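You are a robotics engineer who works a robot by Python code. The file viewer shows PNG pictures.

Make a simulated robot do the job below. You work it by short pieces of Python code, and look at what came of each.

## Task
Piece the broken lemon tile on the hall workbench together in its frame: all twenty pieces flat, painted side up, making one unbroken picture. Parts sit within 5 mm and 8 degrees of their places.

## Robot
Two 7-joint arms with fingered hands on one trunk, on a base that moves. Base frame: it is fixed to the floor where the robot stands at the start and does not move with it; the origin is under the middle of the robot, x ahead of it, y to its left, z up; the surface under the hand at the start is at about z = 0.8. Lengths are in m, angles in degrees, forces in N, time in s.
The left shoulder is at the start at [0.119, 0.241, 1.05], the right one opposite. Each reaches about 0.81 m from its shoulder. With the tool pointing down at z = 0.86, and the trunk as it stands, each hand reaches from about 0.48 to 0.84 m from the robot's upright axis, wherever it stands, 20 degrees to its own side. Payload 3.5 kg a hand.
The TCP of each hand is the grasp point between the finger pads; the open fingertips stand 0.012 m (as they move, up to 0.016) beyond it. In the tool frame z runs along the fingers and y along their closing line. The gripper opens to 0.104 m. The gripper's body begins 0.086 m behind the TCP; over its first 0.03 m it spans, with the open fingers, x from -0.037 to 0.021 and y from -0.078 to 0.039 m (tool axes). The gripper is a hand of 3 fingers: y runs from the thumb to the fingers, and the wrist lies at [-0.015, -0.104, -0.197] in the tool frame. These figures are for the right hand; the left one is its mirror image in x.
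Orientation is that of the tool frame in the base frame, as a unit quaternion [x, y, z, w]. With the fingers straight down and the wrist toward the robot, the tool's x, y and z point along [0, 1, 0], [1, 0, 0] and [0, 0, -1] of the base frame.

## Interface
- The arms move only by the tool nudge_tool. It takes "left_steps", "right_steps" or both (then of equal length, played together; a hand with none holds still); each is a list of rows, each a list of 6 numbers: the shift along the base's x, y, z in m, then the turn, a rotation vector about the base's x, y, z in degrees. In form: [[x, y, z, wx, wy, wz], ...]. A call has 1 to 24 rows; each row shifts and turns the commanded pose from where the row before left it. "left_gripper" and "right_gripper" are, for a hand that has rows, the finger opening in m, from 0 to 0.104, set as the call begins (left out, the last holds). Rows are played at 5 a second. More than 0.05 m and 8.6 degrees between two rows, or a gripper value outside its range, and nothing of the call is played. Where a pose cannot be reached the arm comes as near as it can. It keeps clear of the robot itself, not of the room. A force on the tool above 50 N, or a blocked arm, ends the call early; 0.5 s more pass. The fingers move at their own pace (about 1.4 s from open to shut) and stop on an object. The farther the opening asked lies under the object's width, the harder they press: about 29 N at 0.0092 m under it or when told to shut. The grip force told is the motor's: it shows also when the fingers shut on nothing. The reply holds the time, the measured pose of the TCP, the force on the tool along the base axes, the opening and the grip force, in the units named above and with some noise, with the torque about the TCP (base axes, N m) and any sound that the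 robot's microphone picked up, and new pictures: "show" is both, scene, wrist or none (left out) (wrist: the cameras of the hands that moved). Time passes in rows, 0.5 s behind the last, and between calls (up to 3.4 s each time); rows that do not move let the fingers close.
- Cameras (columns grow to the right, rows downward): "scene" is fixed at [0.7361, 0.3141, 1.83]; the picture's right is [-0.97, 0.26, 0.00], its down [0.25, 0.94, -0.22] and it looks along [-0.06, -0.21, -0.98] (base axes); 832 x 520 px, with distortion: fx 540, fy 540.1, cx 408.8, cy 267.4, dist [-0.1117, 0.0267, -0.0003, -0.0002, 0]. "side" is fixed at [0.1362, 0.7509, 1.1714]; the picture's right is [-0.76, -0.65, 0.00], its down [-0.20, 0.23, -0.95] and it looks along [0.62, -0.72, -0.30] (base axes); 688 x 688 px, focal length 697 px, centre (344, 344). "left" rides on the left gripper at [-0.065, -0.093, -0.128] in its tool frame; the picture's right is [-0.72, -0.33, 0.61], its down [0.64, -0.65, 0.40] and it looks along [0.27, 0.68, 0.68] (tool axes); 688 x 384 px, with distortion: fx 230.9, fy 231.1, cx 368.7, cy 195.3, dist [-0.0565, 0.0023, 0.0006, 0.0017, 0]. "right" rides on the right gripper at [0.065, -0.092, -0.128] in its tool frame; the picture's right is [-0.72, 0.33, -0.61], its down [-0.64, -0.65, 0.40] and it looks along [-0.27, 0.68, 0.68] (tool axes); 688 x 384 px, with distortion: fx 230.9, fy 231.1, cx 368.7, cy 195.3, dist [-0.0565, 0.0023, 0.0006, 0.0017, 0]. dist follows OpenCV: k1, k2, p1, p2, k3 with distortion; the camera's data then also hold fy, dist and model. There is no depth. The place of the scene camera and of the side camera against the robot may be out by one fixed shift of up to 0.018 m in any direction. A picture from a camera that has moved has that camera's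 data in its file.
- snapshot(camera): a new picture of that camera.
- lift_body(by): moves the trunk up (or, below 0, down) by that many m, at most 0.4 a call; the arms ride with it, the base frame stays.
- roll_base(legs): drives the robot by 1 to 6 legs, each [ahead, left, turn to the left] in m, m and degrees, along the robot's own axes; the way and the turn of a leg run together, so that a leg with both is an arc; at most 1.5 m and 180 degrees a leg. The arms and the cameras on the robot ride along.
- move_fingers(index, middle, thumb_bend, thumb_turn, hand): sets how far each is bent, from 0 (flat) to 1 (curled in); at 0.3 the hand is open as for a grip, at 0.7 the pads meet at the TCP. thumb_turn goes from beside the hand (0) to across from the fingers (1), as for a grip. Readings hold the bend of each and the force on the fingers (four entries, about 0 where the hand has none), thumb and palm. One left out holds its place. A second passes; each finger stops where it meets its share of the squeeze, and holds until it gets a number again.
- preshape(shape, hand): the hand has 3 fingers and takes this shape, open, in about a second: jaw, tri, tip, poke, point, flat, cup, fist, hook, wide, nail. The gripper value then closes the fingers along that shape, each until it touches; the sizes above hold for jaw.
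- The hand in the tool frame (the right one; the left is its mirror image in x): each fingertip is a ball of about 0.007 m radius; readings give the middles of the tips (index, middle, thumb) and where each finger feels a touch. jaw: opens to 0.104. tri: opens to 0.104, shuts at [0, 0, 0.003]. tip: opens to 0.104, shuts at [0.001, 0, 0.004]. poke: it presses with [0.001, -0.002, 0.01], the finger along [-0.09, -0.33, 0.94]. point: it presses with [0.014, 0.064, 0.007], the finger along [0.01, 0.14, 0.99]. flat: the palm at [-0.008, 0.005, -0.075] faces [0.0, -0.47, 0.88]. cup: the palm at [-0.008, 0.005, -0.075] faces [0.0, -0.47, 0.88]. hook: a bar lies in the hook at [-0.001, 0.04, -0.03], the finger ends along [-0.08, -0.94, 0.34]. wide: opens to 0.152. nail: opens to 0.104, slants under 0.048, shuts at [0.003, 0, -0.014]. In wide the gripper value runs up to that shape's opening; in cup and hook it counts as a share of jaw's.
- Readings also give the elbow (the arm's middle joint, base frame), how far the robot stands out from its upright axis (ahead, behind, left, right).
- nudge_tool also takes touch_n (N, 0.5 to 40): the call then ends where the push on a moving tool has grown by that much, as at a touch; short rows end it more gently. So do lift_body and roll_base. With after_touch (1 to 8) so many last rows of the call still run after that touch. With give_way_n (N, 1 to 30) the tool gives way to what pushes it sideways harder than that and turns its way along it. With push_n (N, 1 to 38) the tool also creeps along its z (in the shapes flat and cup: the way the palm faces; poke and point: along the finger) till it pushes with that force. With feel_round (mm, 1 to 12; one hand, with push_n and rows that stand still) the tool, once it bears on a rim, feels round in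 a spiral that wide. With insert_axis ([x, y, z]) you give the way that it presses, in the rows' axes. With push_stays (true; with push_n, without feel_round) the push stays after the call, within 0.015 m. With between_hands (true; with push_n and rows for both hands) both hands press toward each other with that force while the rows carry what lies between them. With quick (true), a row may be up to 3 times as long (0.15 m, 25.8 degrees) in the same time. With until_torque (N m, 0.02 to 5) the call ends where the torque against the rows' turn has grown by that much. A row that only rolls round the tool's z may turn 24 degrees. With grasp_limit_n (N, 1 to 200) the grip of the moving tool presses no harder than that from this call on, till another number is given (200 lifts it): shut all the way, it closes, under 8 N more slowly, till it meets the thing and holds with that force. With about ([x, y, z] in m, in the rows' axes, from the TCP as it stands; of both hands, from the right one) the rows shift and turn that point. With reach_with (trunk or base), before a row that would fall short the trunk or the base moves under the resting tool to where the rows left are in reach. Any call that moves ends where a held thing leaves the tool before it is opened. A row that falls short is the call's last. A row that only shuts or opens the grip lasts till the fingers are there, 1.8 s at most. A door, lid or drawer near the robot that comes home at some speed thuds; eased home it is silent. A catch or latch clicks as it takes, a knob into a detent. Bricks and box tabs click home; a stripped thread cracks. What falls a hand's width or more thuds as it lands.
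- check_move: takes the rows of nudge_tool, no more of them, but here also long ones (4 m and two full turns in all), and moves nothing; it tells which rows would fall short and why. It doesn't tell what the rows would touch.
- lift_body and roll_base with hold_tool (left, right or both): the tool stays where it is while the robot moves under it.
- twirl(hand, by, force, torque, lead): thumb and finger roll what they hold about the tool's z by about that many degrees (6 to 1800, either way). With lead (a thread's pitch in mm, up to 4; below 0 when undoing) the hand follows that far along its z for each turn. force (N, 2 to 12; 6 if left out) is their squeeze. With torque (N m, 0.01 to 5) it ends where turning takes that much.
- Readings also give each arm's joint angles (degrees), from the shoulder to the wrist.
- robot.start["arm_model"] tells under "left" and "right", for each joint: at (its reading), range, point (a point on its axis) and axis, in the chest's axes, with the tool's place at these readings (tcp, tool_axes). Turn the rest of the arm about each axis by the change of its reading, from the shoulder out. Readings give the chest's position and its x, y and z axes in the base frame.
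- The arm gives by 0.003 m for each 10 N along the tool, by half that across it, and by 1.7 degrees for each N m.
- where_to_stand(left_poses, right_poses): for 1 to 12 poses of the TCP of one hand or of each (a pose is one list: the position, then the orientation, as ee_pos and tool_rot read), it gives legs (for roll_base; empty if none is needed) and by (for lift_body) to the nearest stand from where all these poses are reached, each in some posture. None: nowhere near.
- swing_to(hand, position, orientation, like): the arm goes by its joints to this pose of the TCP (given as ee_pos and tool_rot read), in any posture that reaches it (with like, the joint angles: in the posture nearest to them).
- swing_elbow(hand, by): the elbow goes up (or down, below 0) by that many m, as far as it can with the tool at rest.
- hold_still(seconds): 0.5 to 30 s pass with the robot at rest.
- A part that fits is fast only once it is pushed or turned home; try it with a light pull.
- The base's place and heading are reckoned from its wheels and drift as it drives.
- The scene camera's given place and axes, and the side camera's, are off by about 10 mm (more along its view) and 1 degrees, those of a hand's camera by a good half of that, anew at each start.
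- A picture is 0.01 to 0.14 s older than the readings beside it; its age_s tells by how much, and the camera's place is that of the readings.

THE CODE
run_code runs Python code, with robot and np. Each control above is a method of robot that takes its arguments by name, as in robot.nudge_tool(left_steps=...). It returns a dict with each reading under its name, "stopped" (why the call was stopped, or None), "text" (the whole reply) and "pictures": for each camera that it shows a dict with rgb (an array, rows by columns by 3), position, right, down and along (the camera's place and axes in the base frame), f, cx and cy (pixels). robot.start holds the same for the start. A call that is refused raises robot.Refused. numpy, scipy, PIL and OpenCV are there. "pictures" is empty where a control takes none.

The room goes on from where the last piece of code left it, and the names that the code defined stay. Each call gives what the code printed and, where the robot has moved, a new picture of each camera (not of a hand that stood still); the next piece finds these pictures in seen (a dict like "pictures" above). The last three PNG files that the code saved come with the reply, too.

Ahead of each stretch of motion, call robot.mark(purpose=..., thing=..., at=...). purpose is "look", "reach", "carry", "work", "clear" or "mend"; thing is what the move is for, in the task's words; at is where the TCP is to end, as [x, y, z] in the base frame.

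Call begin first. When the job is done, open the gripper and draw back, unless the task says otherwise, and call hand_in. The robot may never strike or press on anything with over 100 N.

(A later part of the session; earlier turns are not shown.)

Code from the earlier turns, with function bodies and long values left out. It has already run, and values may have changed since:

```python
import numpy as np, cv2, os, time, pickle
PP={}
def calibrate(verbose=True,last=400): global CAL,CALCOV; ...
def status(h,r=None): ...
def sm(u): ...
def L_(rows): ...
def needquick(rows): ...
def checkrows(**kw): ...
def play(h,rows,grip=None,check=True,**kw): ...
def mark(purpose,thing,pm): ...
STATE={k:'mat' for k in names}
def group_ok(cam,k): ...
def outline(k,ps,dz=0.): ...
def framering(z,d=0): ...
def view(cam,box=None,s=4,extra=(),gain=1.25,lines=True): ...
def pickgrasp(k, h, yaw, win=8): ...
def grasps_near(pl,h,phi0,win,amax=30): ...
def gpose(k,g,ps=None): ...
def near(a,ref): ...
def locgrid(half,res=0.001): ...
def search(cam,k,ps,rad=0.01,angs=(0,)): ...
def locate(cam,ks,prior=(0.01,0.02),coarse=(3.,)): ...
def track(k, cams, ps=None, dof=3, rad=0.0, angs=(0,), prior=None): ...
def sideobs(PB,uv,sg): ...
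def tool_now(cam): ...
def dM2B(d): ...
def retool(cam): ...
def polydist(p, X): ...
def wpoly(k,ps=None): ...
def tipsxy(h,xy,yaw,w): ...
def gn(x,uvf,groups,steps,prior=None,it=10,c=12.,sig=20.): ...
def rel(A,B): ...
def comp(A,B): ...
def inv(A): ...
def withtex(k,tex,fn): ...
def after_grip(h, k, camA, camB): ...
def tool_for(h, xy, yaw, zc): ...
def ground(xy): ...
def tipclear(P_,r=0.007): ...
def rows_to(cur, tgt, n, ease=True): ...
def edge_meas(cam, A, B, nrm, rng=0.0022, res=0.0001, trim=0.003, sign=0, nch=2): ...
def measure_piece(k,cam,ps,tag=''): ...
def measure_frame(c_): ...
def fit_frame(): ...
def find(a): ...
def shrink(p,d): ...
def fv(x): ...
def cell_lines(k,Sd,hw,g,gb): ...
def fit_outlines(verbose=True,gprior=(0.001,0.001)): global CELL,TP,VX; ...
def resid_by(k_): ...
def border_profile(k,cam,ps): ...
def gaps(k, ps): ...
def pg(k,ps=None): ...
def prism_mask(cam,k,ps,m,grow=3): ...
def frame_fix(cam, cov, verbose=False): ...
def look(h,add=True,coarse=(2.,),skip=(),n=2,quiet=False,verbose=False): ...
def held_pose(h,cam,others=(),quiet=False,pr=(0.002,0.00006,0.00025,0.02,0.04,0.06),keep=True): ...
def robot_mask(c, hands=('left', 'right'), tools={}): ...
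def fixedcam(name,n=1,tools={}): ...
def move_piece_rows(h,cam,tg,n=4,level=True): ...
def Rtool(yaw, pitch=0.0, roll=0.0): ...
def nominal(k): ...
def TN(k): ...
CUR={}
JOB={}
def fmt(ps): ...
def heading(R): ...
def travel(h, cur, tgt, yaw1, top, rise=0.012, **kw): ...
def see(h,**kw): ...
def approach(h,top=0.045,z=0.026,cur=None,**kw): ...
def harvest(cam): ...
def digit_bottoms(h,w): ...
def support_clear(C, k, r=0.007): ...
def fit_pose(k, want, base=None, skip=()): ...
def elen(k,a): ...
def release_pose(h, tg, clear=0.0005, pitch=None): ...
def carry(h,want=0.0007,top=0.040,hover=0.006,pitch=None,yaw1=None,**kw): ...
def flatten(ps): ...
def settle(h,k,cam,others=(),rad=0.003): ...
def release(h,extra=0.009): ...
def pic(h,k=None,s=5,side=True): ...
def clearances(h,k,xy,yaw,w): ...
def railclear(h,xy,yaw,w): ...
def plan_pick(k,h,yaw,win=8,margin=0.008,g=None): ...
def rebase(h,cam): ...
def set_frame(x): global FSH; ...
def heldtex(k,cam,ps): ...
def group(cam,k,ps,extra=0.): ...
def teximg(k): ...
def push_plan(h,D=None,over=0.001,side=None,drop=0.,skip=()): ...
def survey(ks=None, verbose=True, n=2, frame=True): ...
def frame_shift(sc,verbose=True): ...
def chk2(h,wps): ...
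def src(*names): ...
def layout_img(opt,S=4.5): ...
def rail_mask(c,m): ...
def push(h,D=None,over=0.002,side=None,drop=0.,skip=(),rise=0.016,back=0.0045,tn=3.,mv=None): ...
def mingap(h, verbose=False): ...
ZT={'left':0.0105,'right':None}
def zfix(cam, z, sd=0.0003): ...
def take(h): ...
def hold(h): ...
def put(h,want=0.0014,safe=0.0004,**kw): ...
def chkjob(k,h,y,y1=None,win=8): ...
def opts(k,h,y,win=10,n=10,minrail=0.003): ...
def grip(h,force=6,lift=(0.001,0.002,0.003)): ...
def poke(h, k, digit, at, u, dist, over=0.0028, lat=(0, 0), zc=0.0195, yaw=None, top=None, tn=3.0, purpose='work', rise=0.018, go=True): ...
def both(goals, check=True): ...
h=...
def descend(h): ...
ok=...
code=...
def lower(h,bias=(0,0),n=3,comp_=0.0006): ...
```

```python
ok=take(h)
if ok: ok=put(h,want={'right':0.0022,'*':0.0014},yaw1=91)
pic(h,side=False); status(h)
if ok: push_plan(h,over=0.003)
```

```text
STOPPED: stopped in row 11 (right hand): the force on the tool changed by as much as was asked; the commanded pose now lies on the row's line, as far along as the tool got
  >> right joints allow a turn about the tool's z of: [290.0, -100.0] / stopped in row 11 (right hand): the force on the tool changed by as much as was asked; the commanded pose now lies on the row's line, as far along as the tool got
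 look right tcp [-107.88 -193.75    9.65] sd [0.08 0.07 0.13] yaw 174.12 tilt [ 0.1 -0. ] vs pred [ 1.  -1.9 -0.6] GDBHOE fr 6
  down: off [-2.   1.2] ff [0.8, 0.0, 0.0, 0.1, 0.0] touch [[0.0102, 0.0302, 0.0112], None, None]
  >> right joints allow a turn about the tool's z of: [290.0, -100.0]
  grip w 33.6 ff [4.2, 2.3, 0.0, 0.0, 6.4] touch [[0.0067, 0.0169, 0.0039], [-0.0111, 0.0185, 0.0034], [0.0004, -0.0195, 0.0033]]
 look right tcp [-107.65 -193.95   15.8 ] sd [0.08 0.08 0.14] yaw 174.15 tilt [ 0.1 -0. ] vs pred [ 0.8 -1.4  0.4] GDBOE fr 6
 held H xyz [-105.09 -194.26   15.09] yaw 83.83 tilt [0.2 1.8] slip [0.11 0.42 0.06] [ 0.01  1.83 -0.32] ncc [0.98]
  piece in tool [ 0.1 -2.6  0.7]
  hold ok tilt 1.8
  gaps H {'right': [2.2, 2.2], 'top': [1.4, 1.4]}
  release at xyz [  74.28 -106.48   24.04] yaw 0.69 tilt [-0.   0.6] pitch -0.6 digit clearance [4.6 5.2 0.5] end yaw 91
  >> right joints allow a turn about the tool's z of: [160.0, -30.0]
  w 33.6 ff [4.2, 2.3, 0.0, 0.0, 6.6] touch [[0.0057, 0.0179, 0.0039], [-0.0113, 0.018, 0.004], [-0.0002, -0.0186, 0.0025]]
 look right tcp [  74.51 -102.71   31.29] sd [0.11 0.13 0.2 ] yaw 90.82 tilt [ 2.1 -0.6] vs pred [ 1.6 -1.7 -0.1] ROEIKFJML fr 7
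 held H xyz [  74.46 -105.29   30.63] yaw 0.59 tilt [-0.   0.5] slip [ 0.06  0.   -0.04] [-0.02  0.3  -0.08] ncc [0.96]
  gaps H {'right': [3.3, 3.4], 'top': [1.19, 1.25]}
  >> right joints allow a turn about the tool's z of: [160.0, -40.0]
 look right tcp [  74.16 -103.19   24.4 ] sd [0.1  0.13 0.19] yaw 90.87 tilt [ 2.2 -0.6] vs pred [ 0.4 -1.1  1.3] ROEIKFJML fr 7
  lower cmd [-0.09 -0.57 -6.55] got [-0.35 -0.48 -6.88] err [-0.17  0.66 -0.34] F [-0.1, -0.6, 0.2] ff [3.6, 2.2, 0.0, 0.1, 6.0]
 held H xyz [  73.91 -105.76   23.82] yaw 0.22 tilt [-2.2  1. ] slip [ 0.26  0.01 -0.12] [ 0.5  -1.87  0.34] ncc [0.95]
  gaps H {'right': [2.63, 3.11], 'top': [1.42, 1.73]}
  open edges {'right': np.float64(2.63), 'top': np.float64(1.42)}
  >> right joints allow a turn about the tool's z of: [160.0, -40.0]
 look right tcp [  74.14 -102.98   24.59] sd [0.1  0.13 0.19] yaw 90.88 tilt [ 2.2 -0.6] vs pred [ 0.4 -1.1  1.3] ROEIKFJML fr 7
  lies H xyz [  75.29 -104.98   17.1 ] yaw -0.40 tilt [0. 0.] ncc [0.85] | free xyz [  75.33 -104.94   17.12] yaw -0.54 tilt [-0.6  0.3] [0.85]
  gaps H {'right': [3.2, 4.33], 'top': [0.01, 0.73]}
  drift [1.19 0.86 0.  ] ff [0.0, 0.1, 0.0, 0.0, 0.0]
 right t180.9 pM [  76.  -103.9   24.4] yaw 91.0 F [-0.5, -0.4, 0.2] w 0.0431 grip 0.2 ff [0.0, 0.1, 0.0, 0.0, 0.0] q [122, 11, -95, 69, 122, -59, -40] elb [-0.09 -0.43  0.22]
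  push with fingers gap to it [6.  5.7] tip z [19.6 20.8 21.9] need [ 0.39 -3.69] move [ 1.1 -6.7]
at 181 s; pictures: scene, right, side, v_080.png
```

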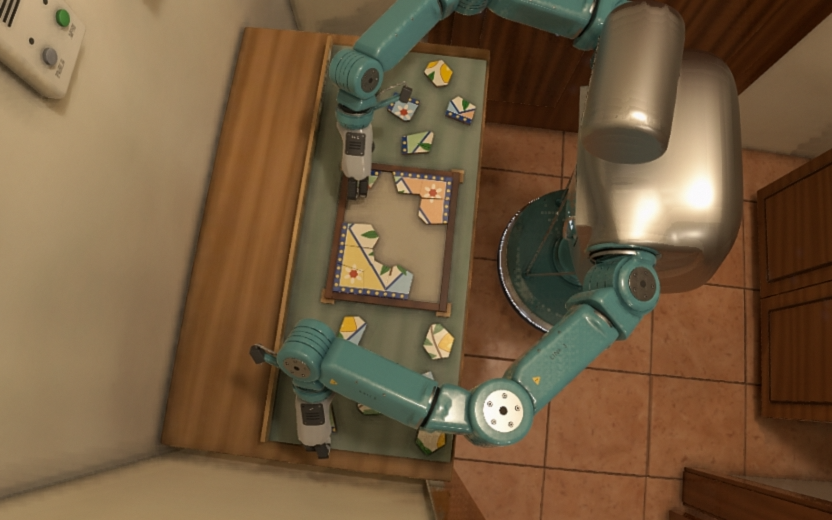

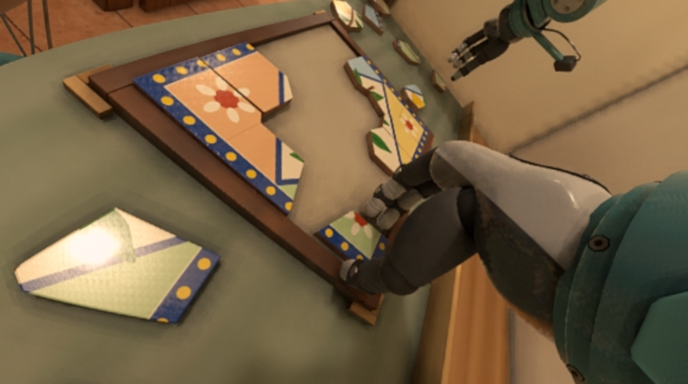

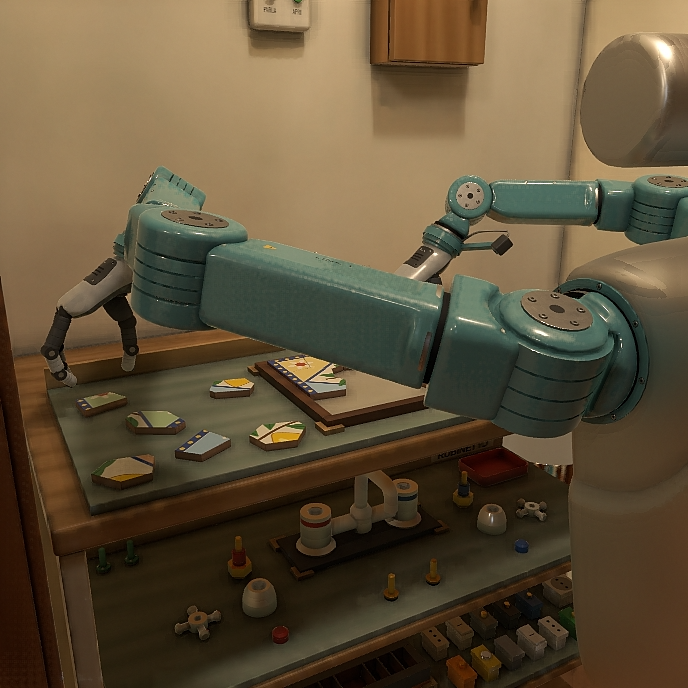

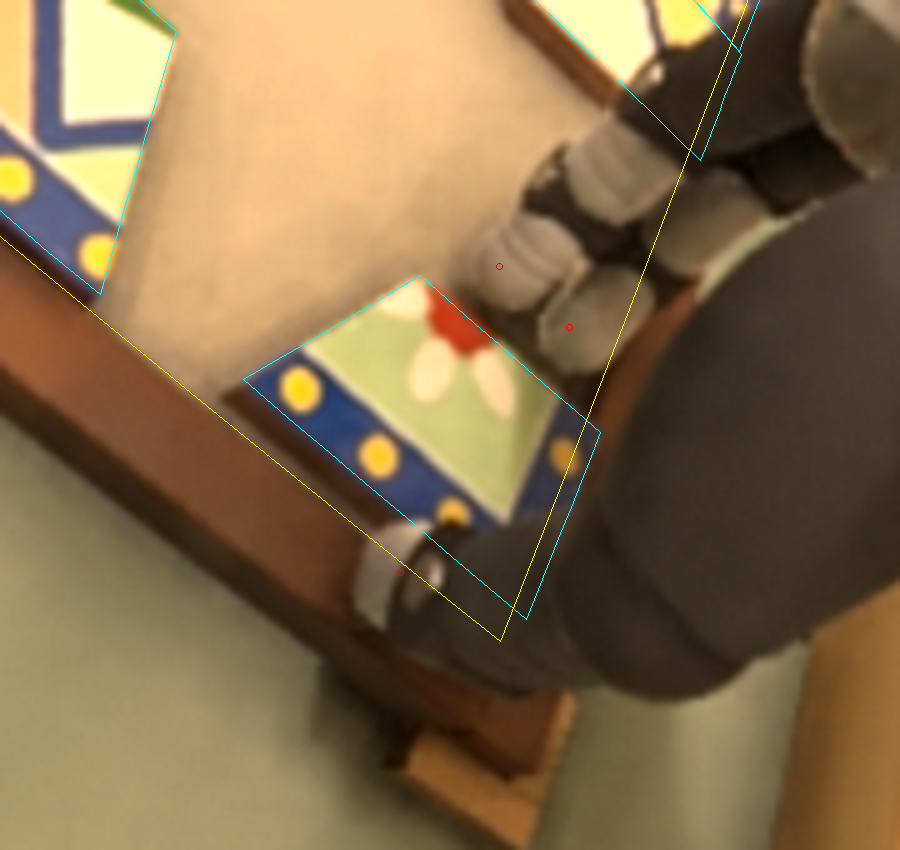

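```python
cam=push(h,over=0.003,tn=3.,mv=(0.0010,-0.0066),drop=-0.0003); STATE['H']='set'; status(h); pic(h,side=False); chkjob('G','right',101)
```

```text
push with fingers gap to it [6.1 5.8] tip z [19.6 20.8 21.9] need [ 0.39 -3.69] move [ 1.1 -6.7]
  >> right joints allow a turn about the tool's z of: [160.0, -30.0]
 look right tcp [  75.24 -110.51   41.45] sd [0.12 0.13 0.22] yaw 90.86 tilt [ 2.2 -0.6] vs pred [ 0.5 -0.8  1.2] ROEIKFJML fr 7
  lies H xyz [  75.69 -108.84   17.1 ] yaw 0.44 tilt [0. 0.] ncc [0.86] | free xyz [  75.71 -108.83   17.12] yaw 0.32 tilt [-0.4  0.3] [0.86]
  gaps H {'right': [-0.27, -0.02], 'top': [-0.09, 0.07]}
  ff [0.0, 0.0, 0.1, 0.1, 0.0]
 right t183.8 pM [  76.2 -110.6   42.6] yaw 91.0 F [0.4, -0.1, 0.4] w 0.0432 grip 0.1 ff [0.0, 0.0, 0.1, 0.1, 0.0] q [123, 12, -94, 68, 122, -62, -39] elb [-0.09 -0.43  0.22]
pick G right xy [ -25.2 -196.1] yaw 101.0 w 40.9 sc 9 ang (0, 0, -9) e 1 mg 15 dy 0.1 clear own [3.5 3.3 4. ] others [12.   8.7 14.4] rail 189
   -> 94 every row is in reach
at 184 s; pictures: scene, right, side, v_081.png
```

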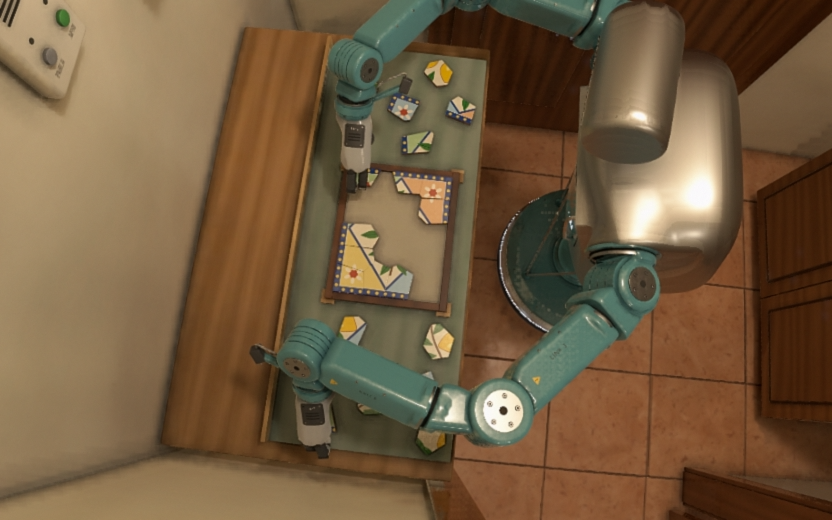

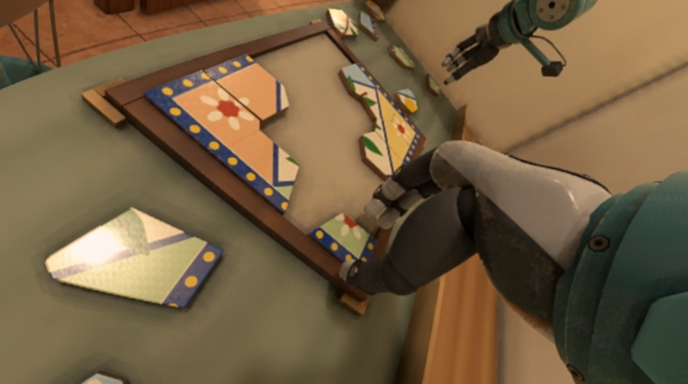

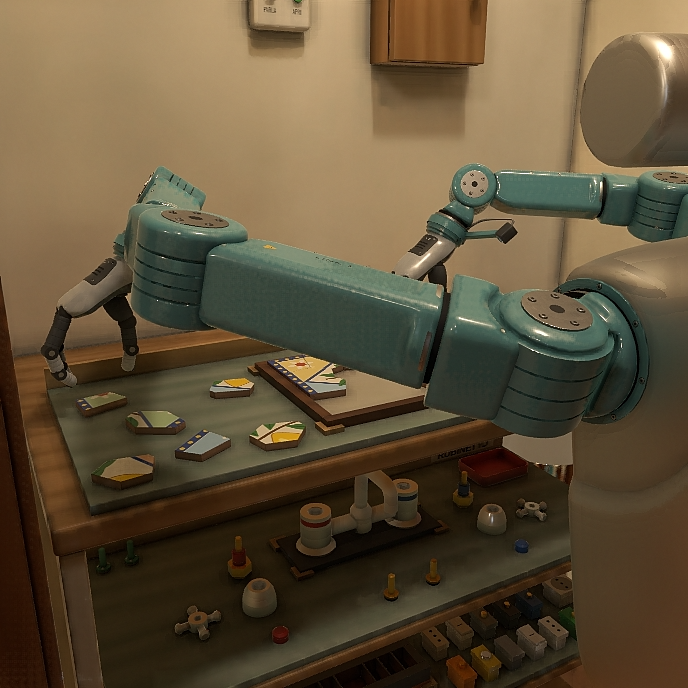

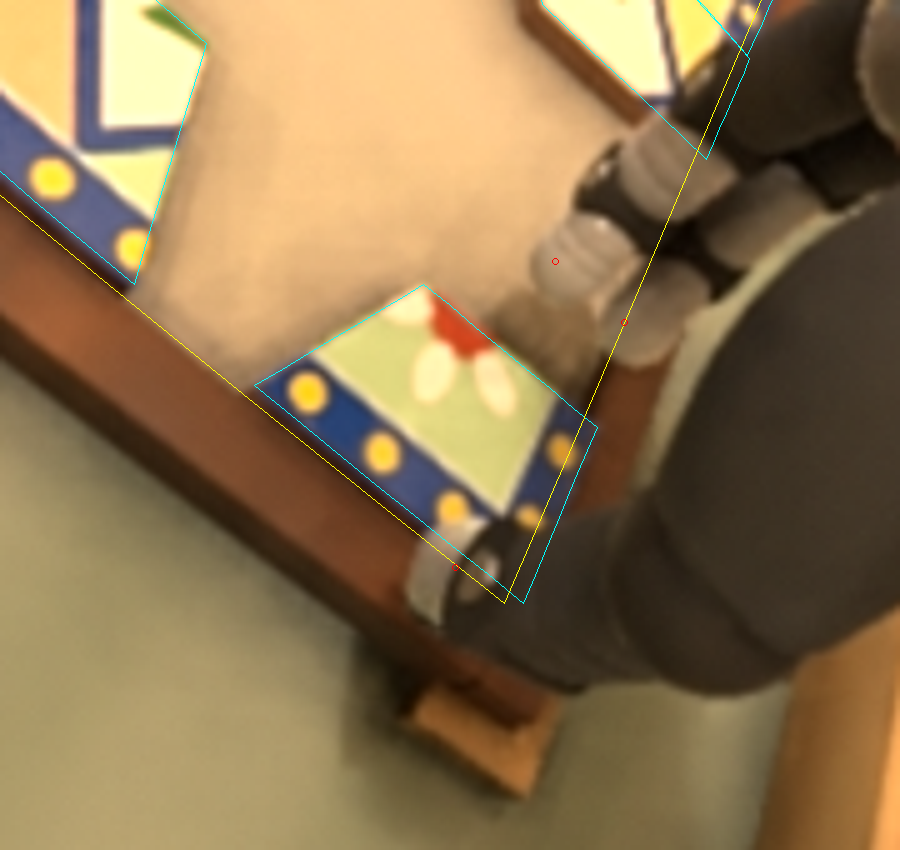

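```python
J=plan_pick('G',h,101); cam=approach(h); status(h); sc=survey(frame=False); pg('H'); pic(h,side=False)
```

```text
pick G right xy [ -25.2 -196.1] yaw 101.0 w 40.9 sc 9 ang (0, 0, -9) e 1 mg 15 dy 0.1 clear own [3.5 3.3 4. ] others [12.   8.7 14.4] rail 189
  >> right joints allow a turn about the tool's z of: [230.0, -140.0]
 look right tcp [ -26.33 -195.63   26.78] sd [0.11 0.18 0.24] yaw 100.93 tilt [-0.4  0.1] vs pred [-0.1  0.1 -0.4] CGOEJ fr 3
  piece off by [0.04 0.11 0.  ] [0.91] hand off by [-1.2  0.4]
 right t185.7 pM [ -25.  -196.6   28.7] yaw 100.9 F [-0.1, -0.3, -0.1] w 0.0476 grip 0.1 ff [0.1, 0.1, 0.0, 0.0, 0.1] q [125, 34, -95, 101, 125, -60, -41] elb [-0.13 -0.54  0.22]
 survey E(0.01 -0.00 0.02|0.96) F(0.00 -0.00 -0.00|0.97) H(-0.22 0.24 -0.13|0.95) I(0.01 -0.01 0.01|0.97) J(-0.00 -0.01 0.00|0.97) K(-0.00 -0.00 0.00|0.96) M(-0.00 -0.00 -0.01|0.98) O(-0.00 0.04 -0.02|0.97) R(-0.01 -0.02 -0.02|0.97)
  gaps H {'right': [-0.09, 0.29], 'top': [0.09, 0.34]}
at 186 s; pictures: scene, right, side, v_082.png
```

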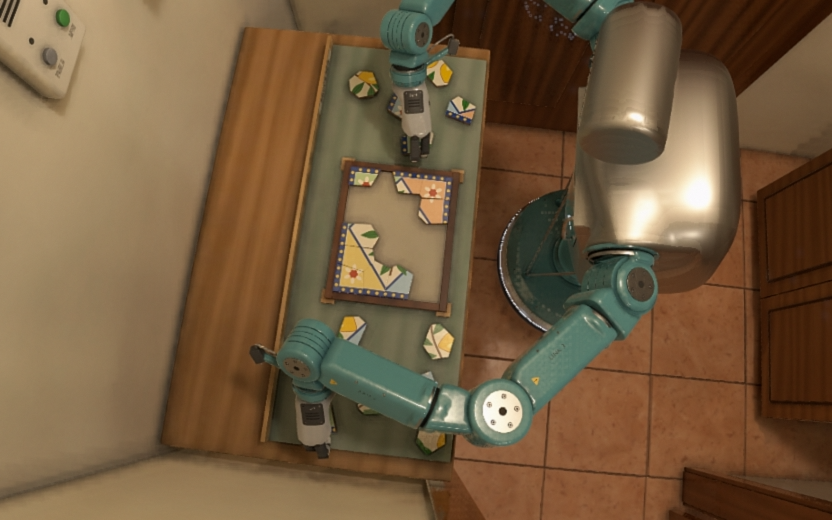

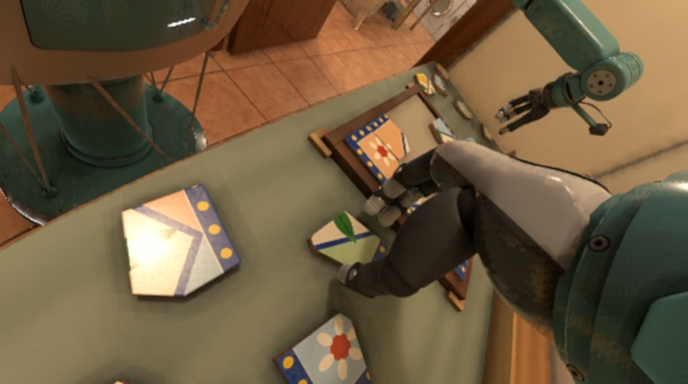

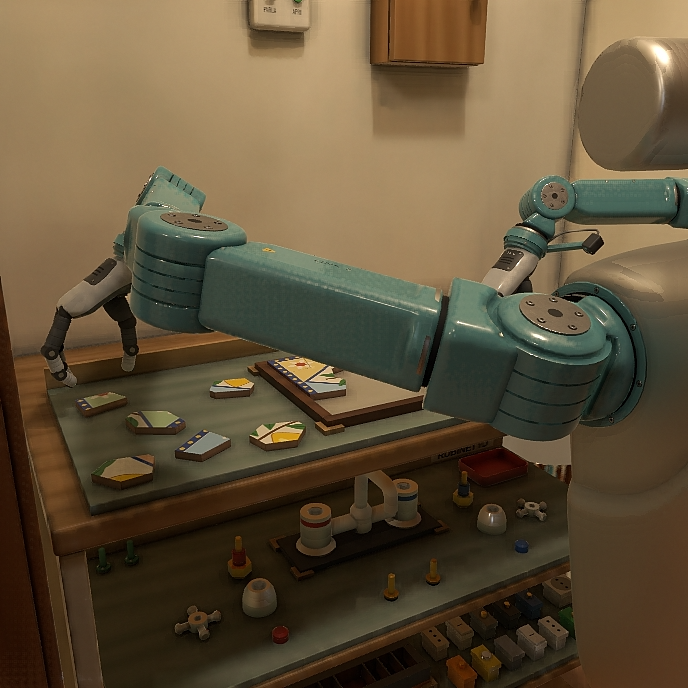

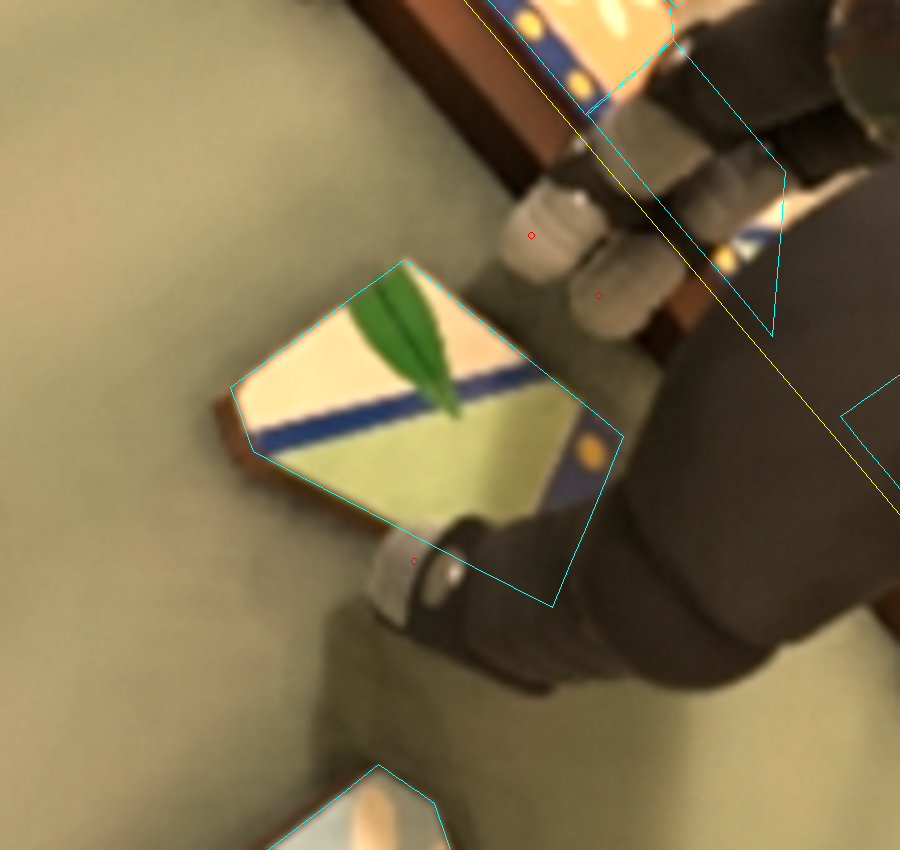

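```python
ok=take(h)
if ok: ok=put(h,want={'I':0.0026,'*':0.0015},yaw1=94,hover=0.0075)
pic(h,side=False); status(h)
if ok: push_plan(h,over=0.003)
```

```text
>> right joints allow a turn about the tool's z of: [220.0, -140.0] / a touch in row 7; it went on from row 11
 look right tcp [ -25.1  -196.69    9.8 ] sd [0.1  0.2  0.23] yaw 100.94 tilt [0.  0.1] vs pred [ 0.  -0.2 -0.4] CGOE fr 4
  down: off [ 0.1 -0.6] ff [0.3, 0.2, 0.0, 0.0, 0.1] touch None
  >> right joints allow a turn about the tool's z of: [220.0, -140.0]
  grip w 36.6 ff [3.3, 2.0, 0.0, 0.1, 5.4] touch [[0.0058, 0.021, 0.0038], [-0.0111, 0.0192, 0.0041], [0.0009, -0.0212, 0.0029]]
 look right tcp [ -25.14 -196.8    15.18] sd [0.16 0.21 0.24] yaw 100.97 tilt [0.  0.1] vs pred [-0.  -0.1 -0.7] COE fr 4
 held G xyz [ -23.57 -198.7    14.21] yaw 7.42 tilt [-0.2 -0.6] slip [ 0.22 -2.05  0.17] [-0.63 -0.26  1.44] ncc [1.0]
  piece in tool [-1.2 -2.2  1. ]
  hold ok tilt 0.6
  gaps G {'top': [1.39, 1.61], 'I': [2.67, 2.53]}
  release at xyz [ 69.24 -34.02  25.75] yaw 1.23 tilt [ 0.6 -6.6] pitch 6.6 digit clearance [0.6 0.5 4.2] end yaw 94
  >> right joints allow a turn about the tool's z of: [130.0, -20.0]
  w 36.3 ff [3.2, 2.1, 0.0, 0.0, 5.3] touch [[0.0055, 0.0197, 0.0038], [-0.0115, 0.0194, 0.0038], [0.0013, -0.0209, 0.003]]
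 look right tcp [ 68.02 -31.78  35.19] sd [0.08 0.1  0.16] yaw 94.86 tilt [-0.6  5.8] vs pred [-0.8  0.2  1.2] ROEKFJML fr 8
 held G xyz [ 69.49 -33.72  34.02] yaw 1.24 tilt [ 0.3 -6.3] slip [-0.13  0.   -0.02] [ 0.09 -0.11  0.07] ncc [1.0]
  gaps G {'top': [1.17, 1.38], 'I': [1.86, 1.71]}
  >> right joints allow a turn about the tool's z of: [130.0, -20.0]
 look right tcp [ 69.14 -32.37  28.02] sd [0.08 0.1  0.17] yaw 94.84 tilt [-0.6  5.8] vs pred [0.2 0.1 0.3] ROEKFJML fr 7
  lower cmd [-0.1  -0.43 -8.23] got [ 1.13 -0.59 -7.17] err [1.32 0.27 1.06] F [0.2, -0.5, -1.6] ff [3.3, 2.0, 0.0, 0.0, 5.2]
 held G xyz [ 70.61 -34.3   26.84] yaw 1.23 tilt [ 0.3 -6.3] slip [-0.12  0.   -0.01] [ 0.05 -0.08  0.05] ncc [1.0]
  gaps G {'top': [0.06, 0.27], 'I': [2.51, 2.37]}
  open edges {'top': np.float64(0.06), 'I': np.float64(2.37)}
NOT RELEASED
 right t193.3 pM [ 71.  -33.9  29.1] yaw 94.9 F [0.2, -0.5, -1.6] w 0.0363 grip 6.5 ff [3.3, 2.0, 0.0, 0.0, 5.2] q [119, 0, -90, 56, 125, -61, -46] elb [-0.09 -0.37  0.2 ]
at 193 s; pictures: scene, right, side, v_083.png
```

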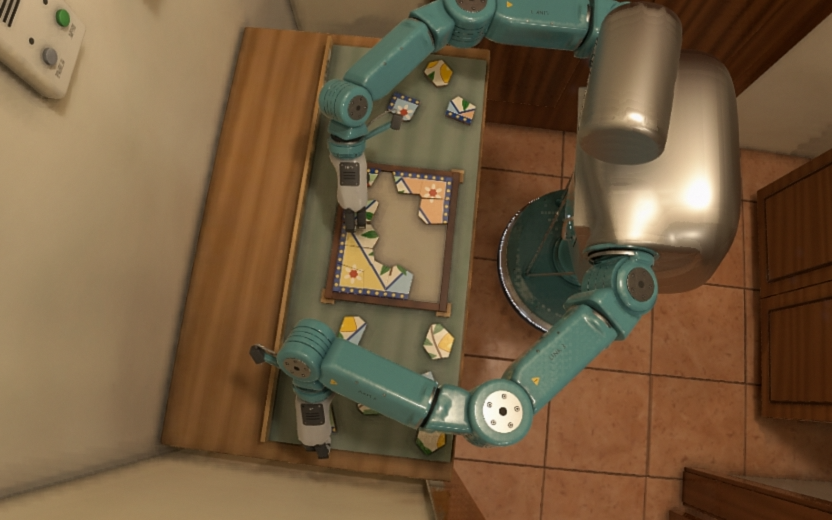

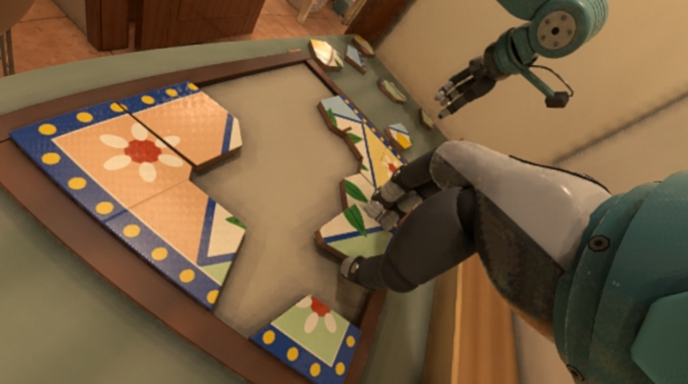

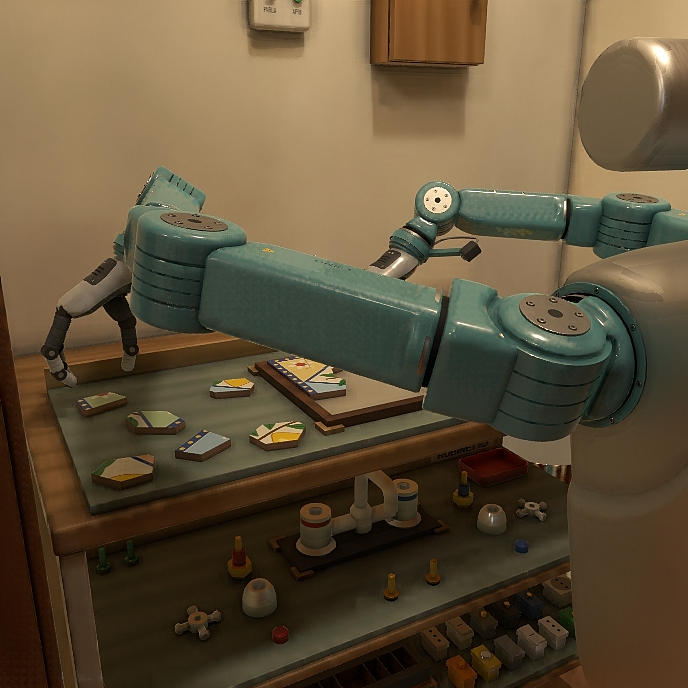

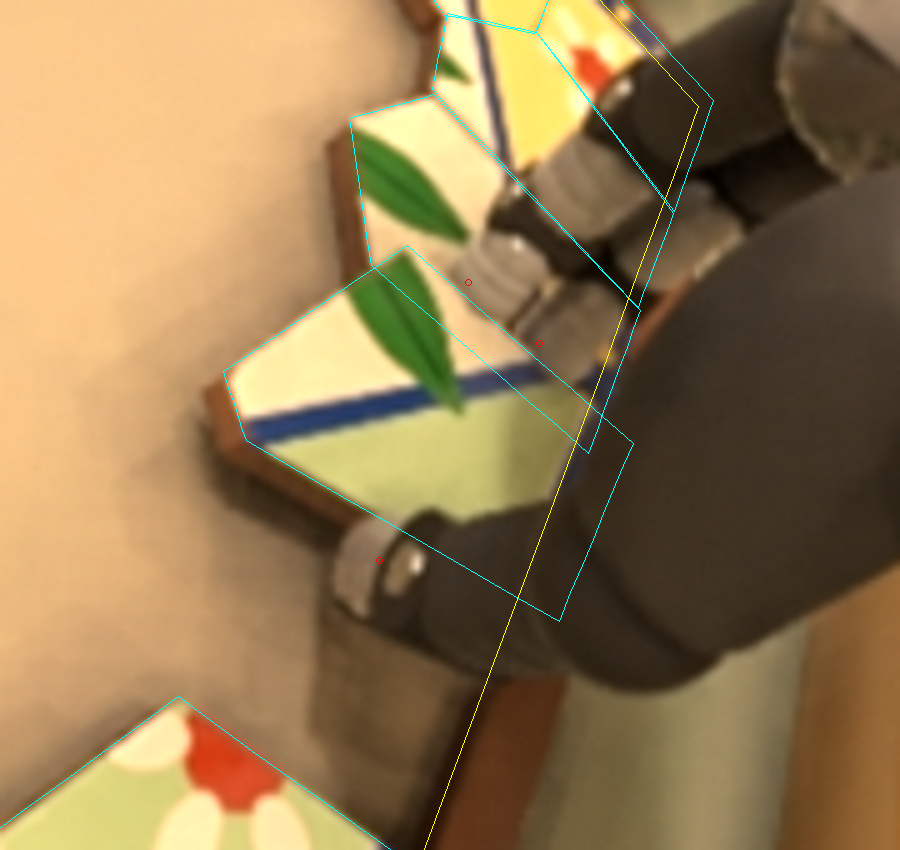

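```python
cam=see(h,n=3,add=False); held_pose(h,cam)
cam=lower(h)
if mingap(h,True)>0.0004:
    release(h); push_plan(h,over=0.003); pic(h,side=False)
```

```text
look right tcp [ 69.14 -32.37  28.02] sd [0.08 0.1  0.17] yaw 94.84 tilt [-0.6  5.8] vs pred [0.2 0.1 0.3] ROEKFJML fr 7
 held G xyz [ 70.61 -34.31  26.85] yaw 1.23 tilt [ 0.3 -6.3] slip [-0.12  0.   -0.01] [ 0.05 -0.09  0.05] ncc [1.0]
  >> right joints allow a turn about the tool's z of: [130.0, -20.0]
 look right tcp [ 68.07 -32.39  26.41] sd [0.08 0.1  0.16] yaw 94.78 tilt [-1.2  6.3] vs pred [-1.1 -0.8 -1.1] ROEKFJML fr 7
  lower cmd [-0.73 -0.15 -1.07] got [-1.07 -0.02 -1.61] err [ 0.24  0.25 -0.54] F [0.7, -0.2, -0.1] ff [3.3, 2.0, 0.0, 0.1, 5.3]
 held G xyz [ 69.53 -34.31  25.21] yaw 1.19 tilt [ 0.9 -6.7] slip [-0.13  0.   -0.01] [ 0.09 -0.09  0.06] ncc [1.0]
  gaps G {'top': [1.16, 1.4], 'I': [2.4, 2.29]}
  open edges {'top': np.float64(1.16), 'I': np.float64(2.29)}
  >> right joints allow a turn about the tool's z of: [130.0, -20.0]
 look right tcp [ 67.97 -32.33  26.51] sd [0.08 0.1  0.16] yaw 94.78 tilt [-1.1  6.2] vs pred [-1.2 -0.8 -1.1] ROEKFJML fr 7
  lies G xyz [ 69.7  -33.17  17.1 ] yaw 0.73 tilt [0. 0.] ncc [0.91] | free xyz [ 69.89 -32.85  17.06] yaw 0.49 tilt [-1.6  0.3] [0.91]
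  gaps G {'top': [0.73, 1.27], 'I': [1.66, 1.99]}
  drift [0.24 0.58 0.  ] ff [0.0, 0.0, 0.0, 0.0, 0.0]
  push with thumb gap to it [3.5] tip z [25.5 25.5 20.2] need [1.05 1.85] move [1.5 4.9]
at 195 s; pictures: scene, right, side, v_084.png
```

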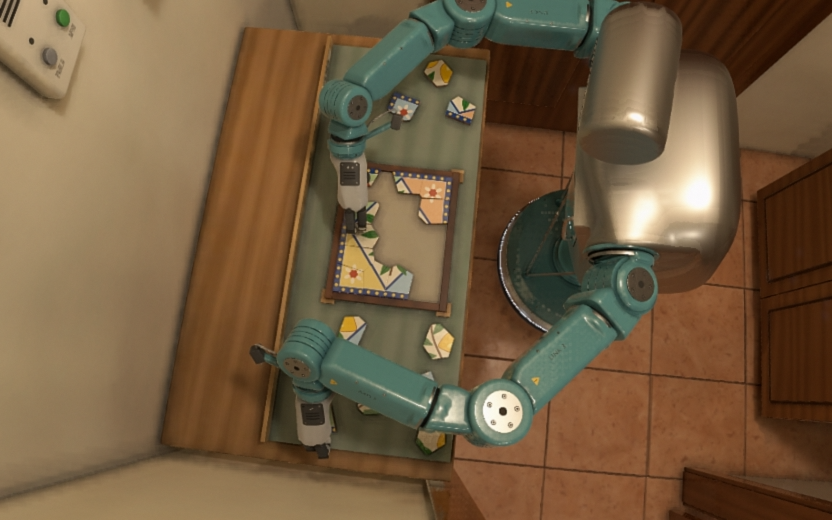

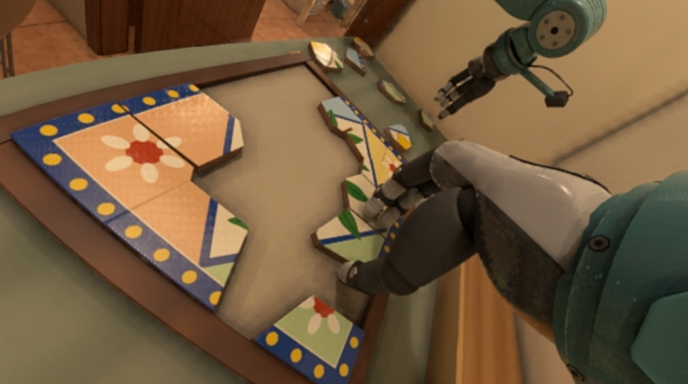

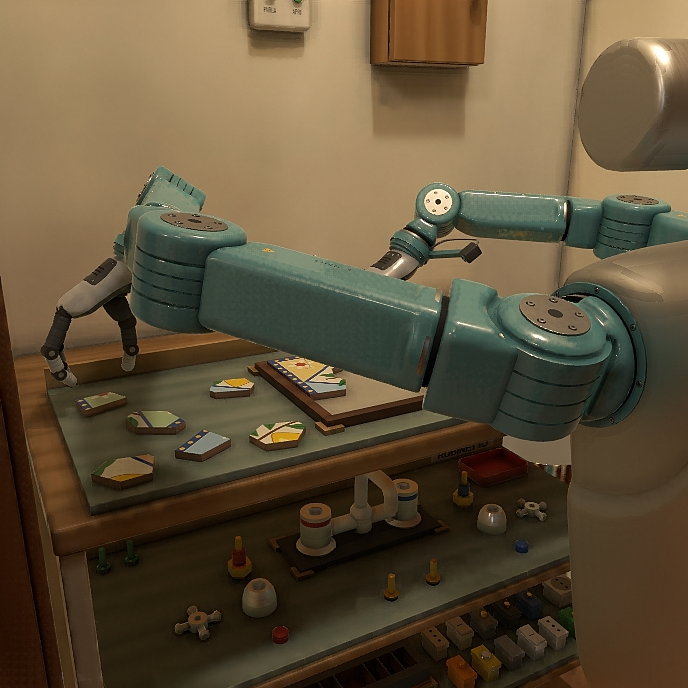

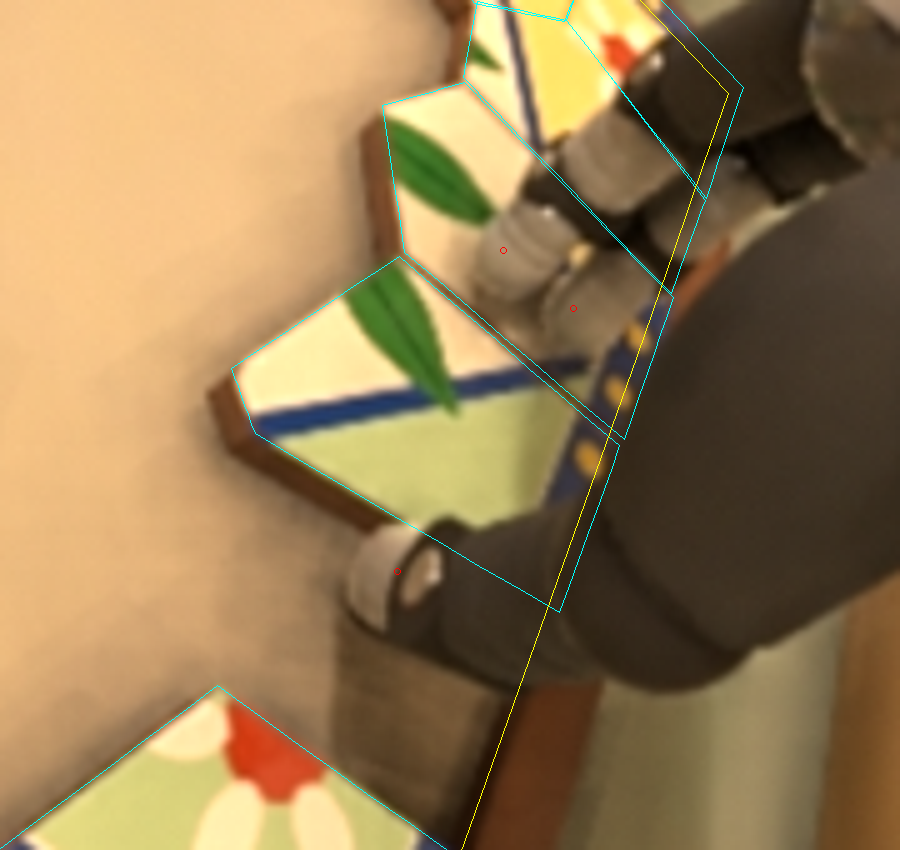

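```python
cam=push(h,over=0.003,tn=3.,mv=(0.0024,0.0058),drop=-0.0004); STATE['G']='set'; status(h); pic(h,side=False); chkjob('C','right',-106,84); chkjob('D','right',-12,94); chkjob('D','right',168,274)
```

```text
push with thumb gap to it [3.6] tip z [25.5 25.5 20.2] need [1.05 1.85] move [1.5 4.9]
  >> right joints allow a turn about the tool's z of: [130.0, -20.0]
 look right tcp [ 70.55 -28.25  42.5 ] sd [0.09 0.1  0.16] yaw 94.76 tilt [-1.2  6.3] vs pred [ 1.3 -0.5 -0.9] ROEKFJML fr 8
  lies G xyz [ 69.81 -29.89  17.1 ] yaw 0.67 tilt [0. 0.] ncc [0.92] | free xyz [ 69.91 -29.69  17.06] yaw 0.14 tilt [-2.1 -1.1] [0.92]
  gaps G {'top': [0.6, 1.18], 'I': [-1.64, -1.25]}
  ff [0.0, 0.0, 0.1, 0.0, 0.1]
 right t197.8 pM [ 71.1 -29.3  43.5] yaw 94.7 F [0.3, 0.5, 0.6] w 0.0454 grip 0.0 ff [0.0, 0.0, 0.1, 0.0, 0.1] q [120, 0, -90, 53, 127, -63, -47] elb [-0.09 -0.36  0.2 ]
pick C right xy [  15.2 -274.6] yaw -106.0 w 48.7 sc 14 ang (1, 1, 13) e 1 mg 15 dy 0.4 clear own [3.6 3.2 3.9] others [45.7 37.2 68.5] rail 144
   -> 89 every row is in reach
pick D right xy [-104.3 -275.4] yaw -12.0 w 54.0 sc 6 ang (1, 1, -3) e 6 mg 6 dy 0.3 clear own [3.5 3.3 4. ] others [34.5 30.6 91.7] rail 223
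   -> 93 right hand would fall short: row 3, 4, 5, 6 (row 3: joint 4 at its end (1 is at the shoulder); short by 0.042 m and 15.0 degrees; another posture of the arm reaches the last pose; with reach_with the robot looks for a place from which the rows are in reach)
pick D right xy [-105.5 -282.2] yaw 170.0 w 53.7 sc 1 ang (1, 1, 1) e 1 mg 9 dy 0.3 clear own [3.5 3.3 4. ] others [83.6 92.7 36.8] rail 235
   -> 275 right hand would fall short: row 6, 7 (row 6: joint 2, 6 at its end (1 is at the shoulder); short by 0.115 m and 43.0 degrees; no clear posture reaches the last pose from here; it does with the base 0.0 m ahead and 0.1 to the left; it does with the tool turned
at 198 s; pictures: scene, right, side, v_085.png
```

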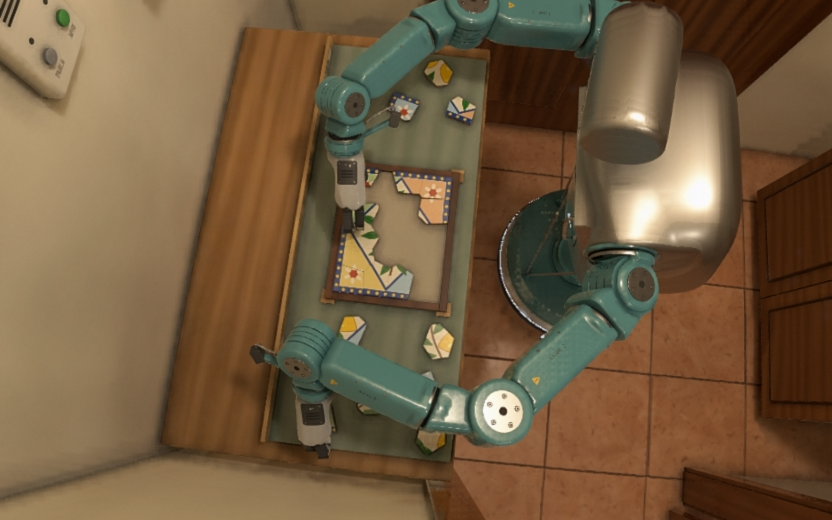

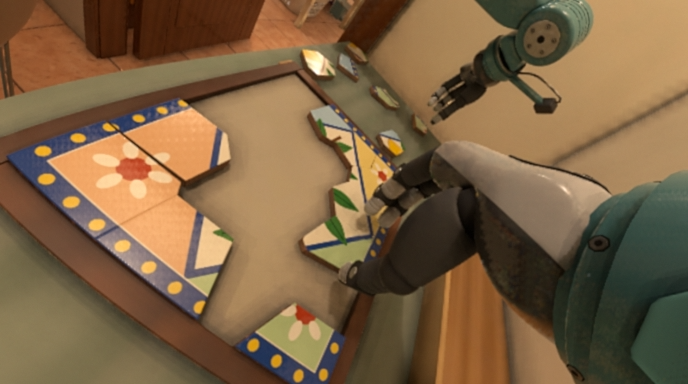

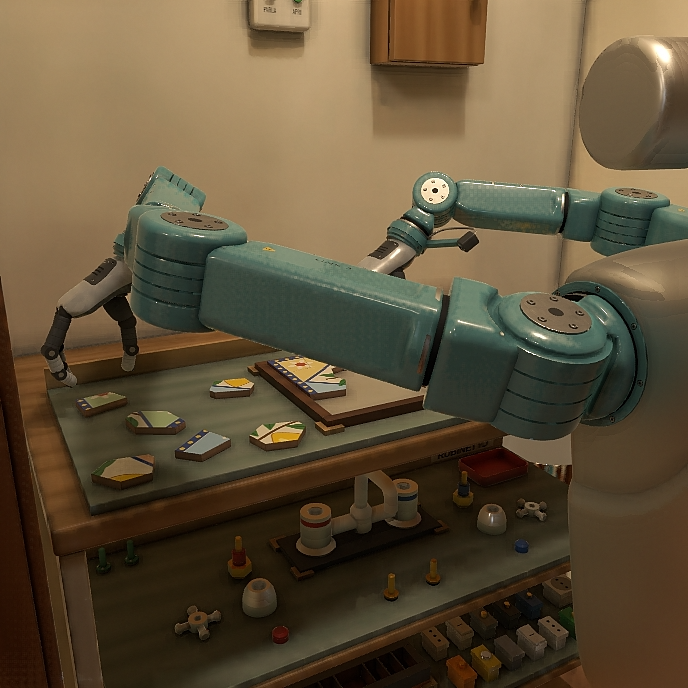

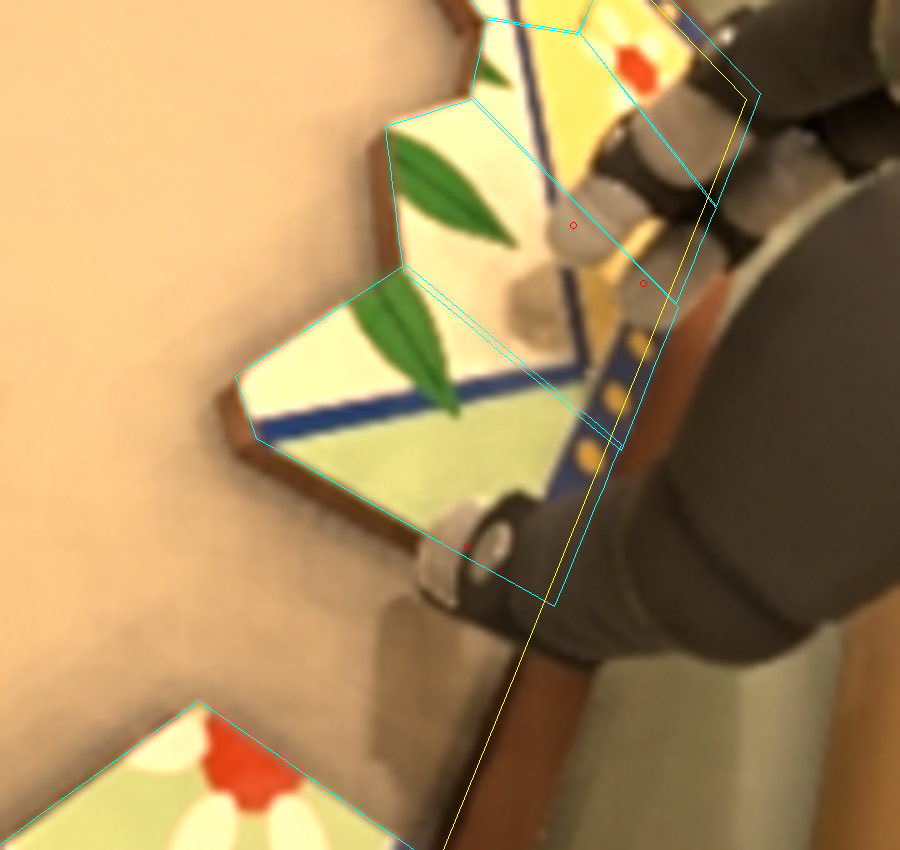

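```python
PP['I']=(PP['I'][0],PP['I'][1]+[0,0.0011,0])
gs=opts('A',h,82,n=5)
J=plan_pick('A',h,82); cam=approach(h); status(h); sc=survey(frame=False)
for k in 'GIKMF': pg(k)
pg('A',fit_pose('A',0.002)); pg('S',fit_pose('S',0.002)); pic(h,side=False)
```

```text
0 yaw 82 e 2 w 59.1 sc 20 mg 5.6 dy 0.4 (26, -27, -7) [48.1 65.1 72. ] rail 50.4
1 yaw 81 e 2 w 59.2 sc 20 mg 6.1 dy 0.0 (27, -26, -8) [48.9 65.9 71.4] rail 49.3
2 yaw 83 e 1 w 58.9 sc 22 mg 6.0 dy -0.3 (25, -28, -6) [48.3 65.3 73.3] rail 50.4
3 yaw 84 e 1 w 58.8 sc 22 mg 5.3 dy 0.0 (24, -29, -5) [47.5 64.5 73.9] rail 51.5
4 yaw 85 e 1 w 58.7 sc 23 mg 4.6 dy 0.3 (23, -30, -4) [46.7 63.7 74.5] rail 52.6
pick A right xy [ 100.4 -317. ] yaw 82.0 w 59.1 sc 20 ang (26, -27, -7) e 2 mg 6 dy 0.4 clear own [3.2 2.8 4. ] others [48.1 65.1 72. ] rail 50
  >> right joints allow a turn about the tool's z of: [210.0, -50.0]
 look right tcp [ 101.34 -316.84   25.88] sd [0.11 0.12 0.18] yaw 81.97 tilt [ 0.2 -0.1] vs pred [-0.2 -1.8  0.9] ACDRHOEG fr 0
  piece off by [ 0.14 -0.36  0.  ] [0.93] hand off by [1.  0.1]
 right t200.5 pM [ 102.9 -317.4   27. ] yaw 82.1 F [0.0, -0.2, -0.1] w 0.0679 grip 0.0 ff [0.1, 0.0, 0.0, 0.0, 0.0] q [121, 39, -93, 75, 124, -68, -50] elb [-0.14 -0.57  0.2 ]
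 survey E(-0.00 -0.00 -0.01|0.96) F(-0.08 0.10 0.05|0.97) G(-0.09 0.31 0.03|0.98) H(-0.00 0.00 -0.00|0.95) I(-0.13 0.27 -0.40|0.95) J(-0.09 0.02 0.06|0.96) K(0.25 0.21 0.70|0.96) M(0.00 0.00 -0.00|0.98) O(0.00 0.00 0.01|0.97) R(0.01 0.02 0.03|0.97)
  gaps G {'top': [0.7, 1.26], 'I': [-0.41, -0.43]}
  gaps I {'G': [-0.43, -0.41], 'K': [-0.7, -0.14], 'top': [-0.17, 0.48]}
  gaps K {'M': [0.01, 0.18], 'top': [-0.05, 0.18], 'I': [-0.14, -0.7], 'F': [-0.26, -0.56]}
  gaps M {'F': [0.36, -0.23], 'left': [0.11, 0.29], 'top': [-0.15, 0.01], 'K': [0.18, 0.01]}
  gaps F {'left': [0.37, 1.05], 'M': [-0.22, 0.37], 'K': [-0.55, -0.25], 'J': [-0.02, -0.36]}
  gaps A {'I': [0.76, 0.79], 'J': [0.65, 0.54], 'F': [2.18, 2.17], 'K': [2.61, 2.86]}
  gaps S {'H': [2.09, 2.21], 'G': [2.32, 1.98], 'top': [1.84, 2.21]}
at 200 s; pictures: scene, right, side, v_086.png
```

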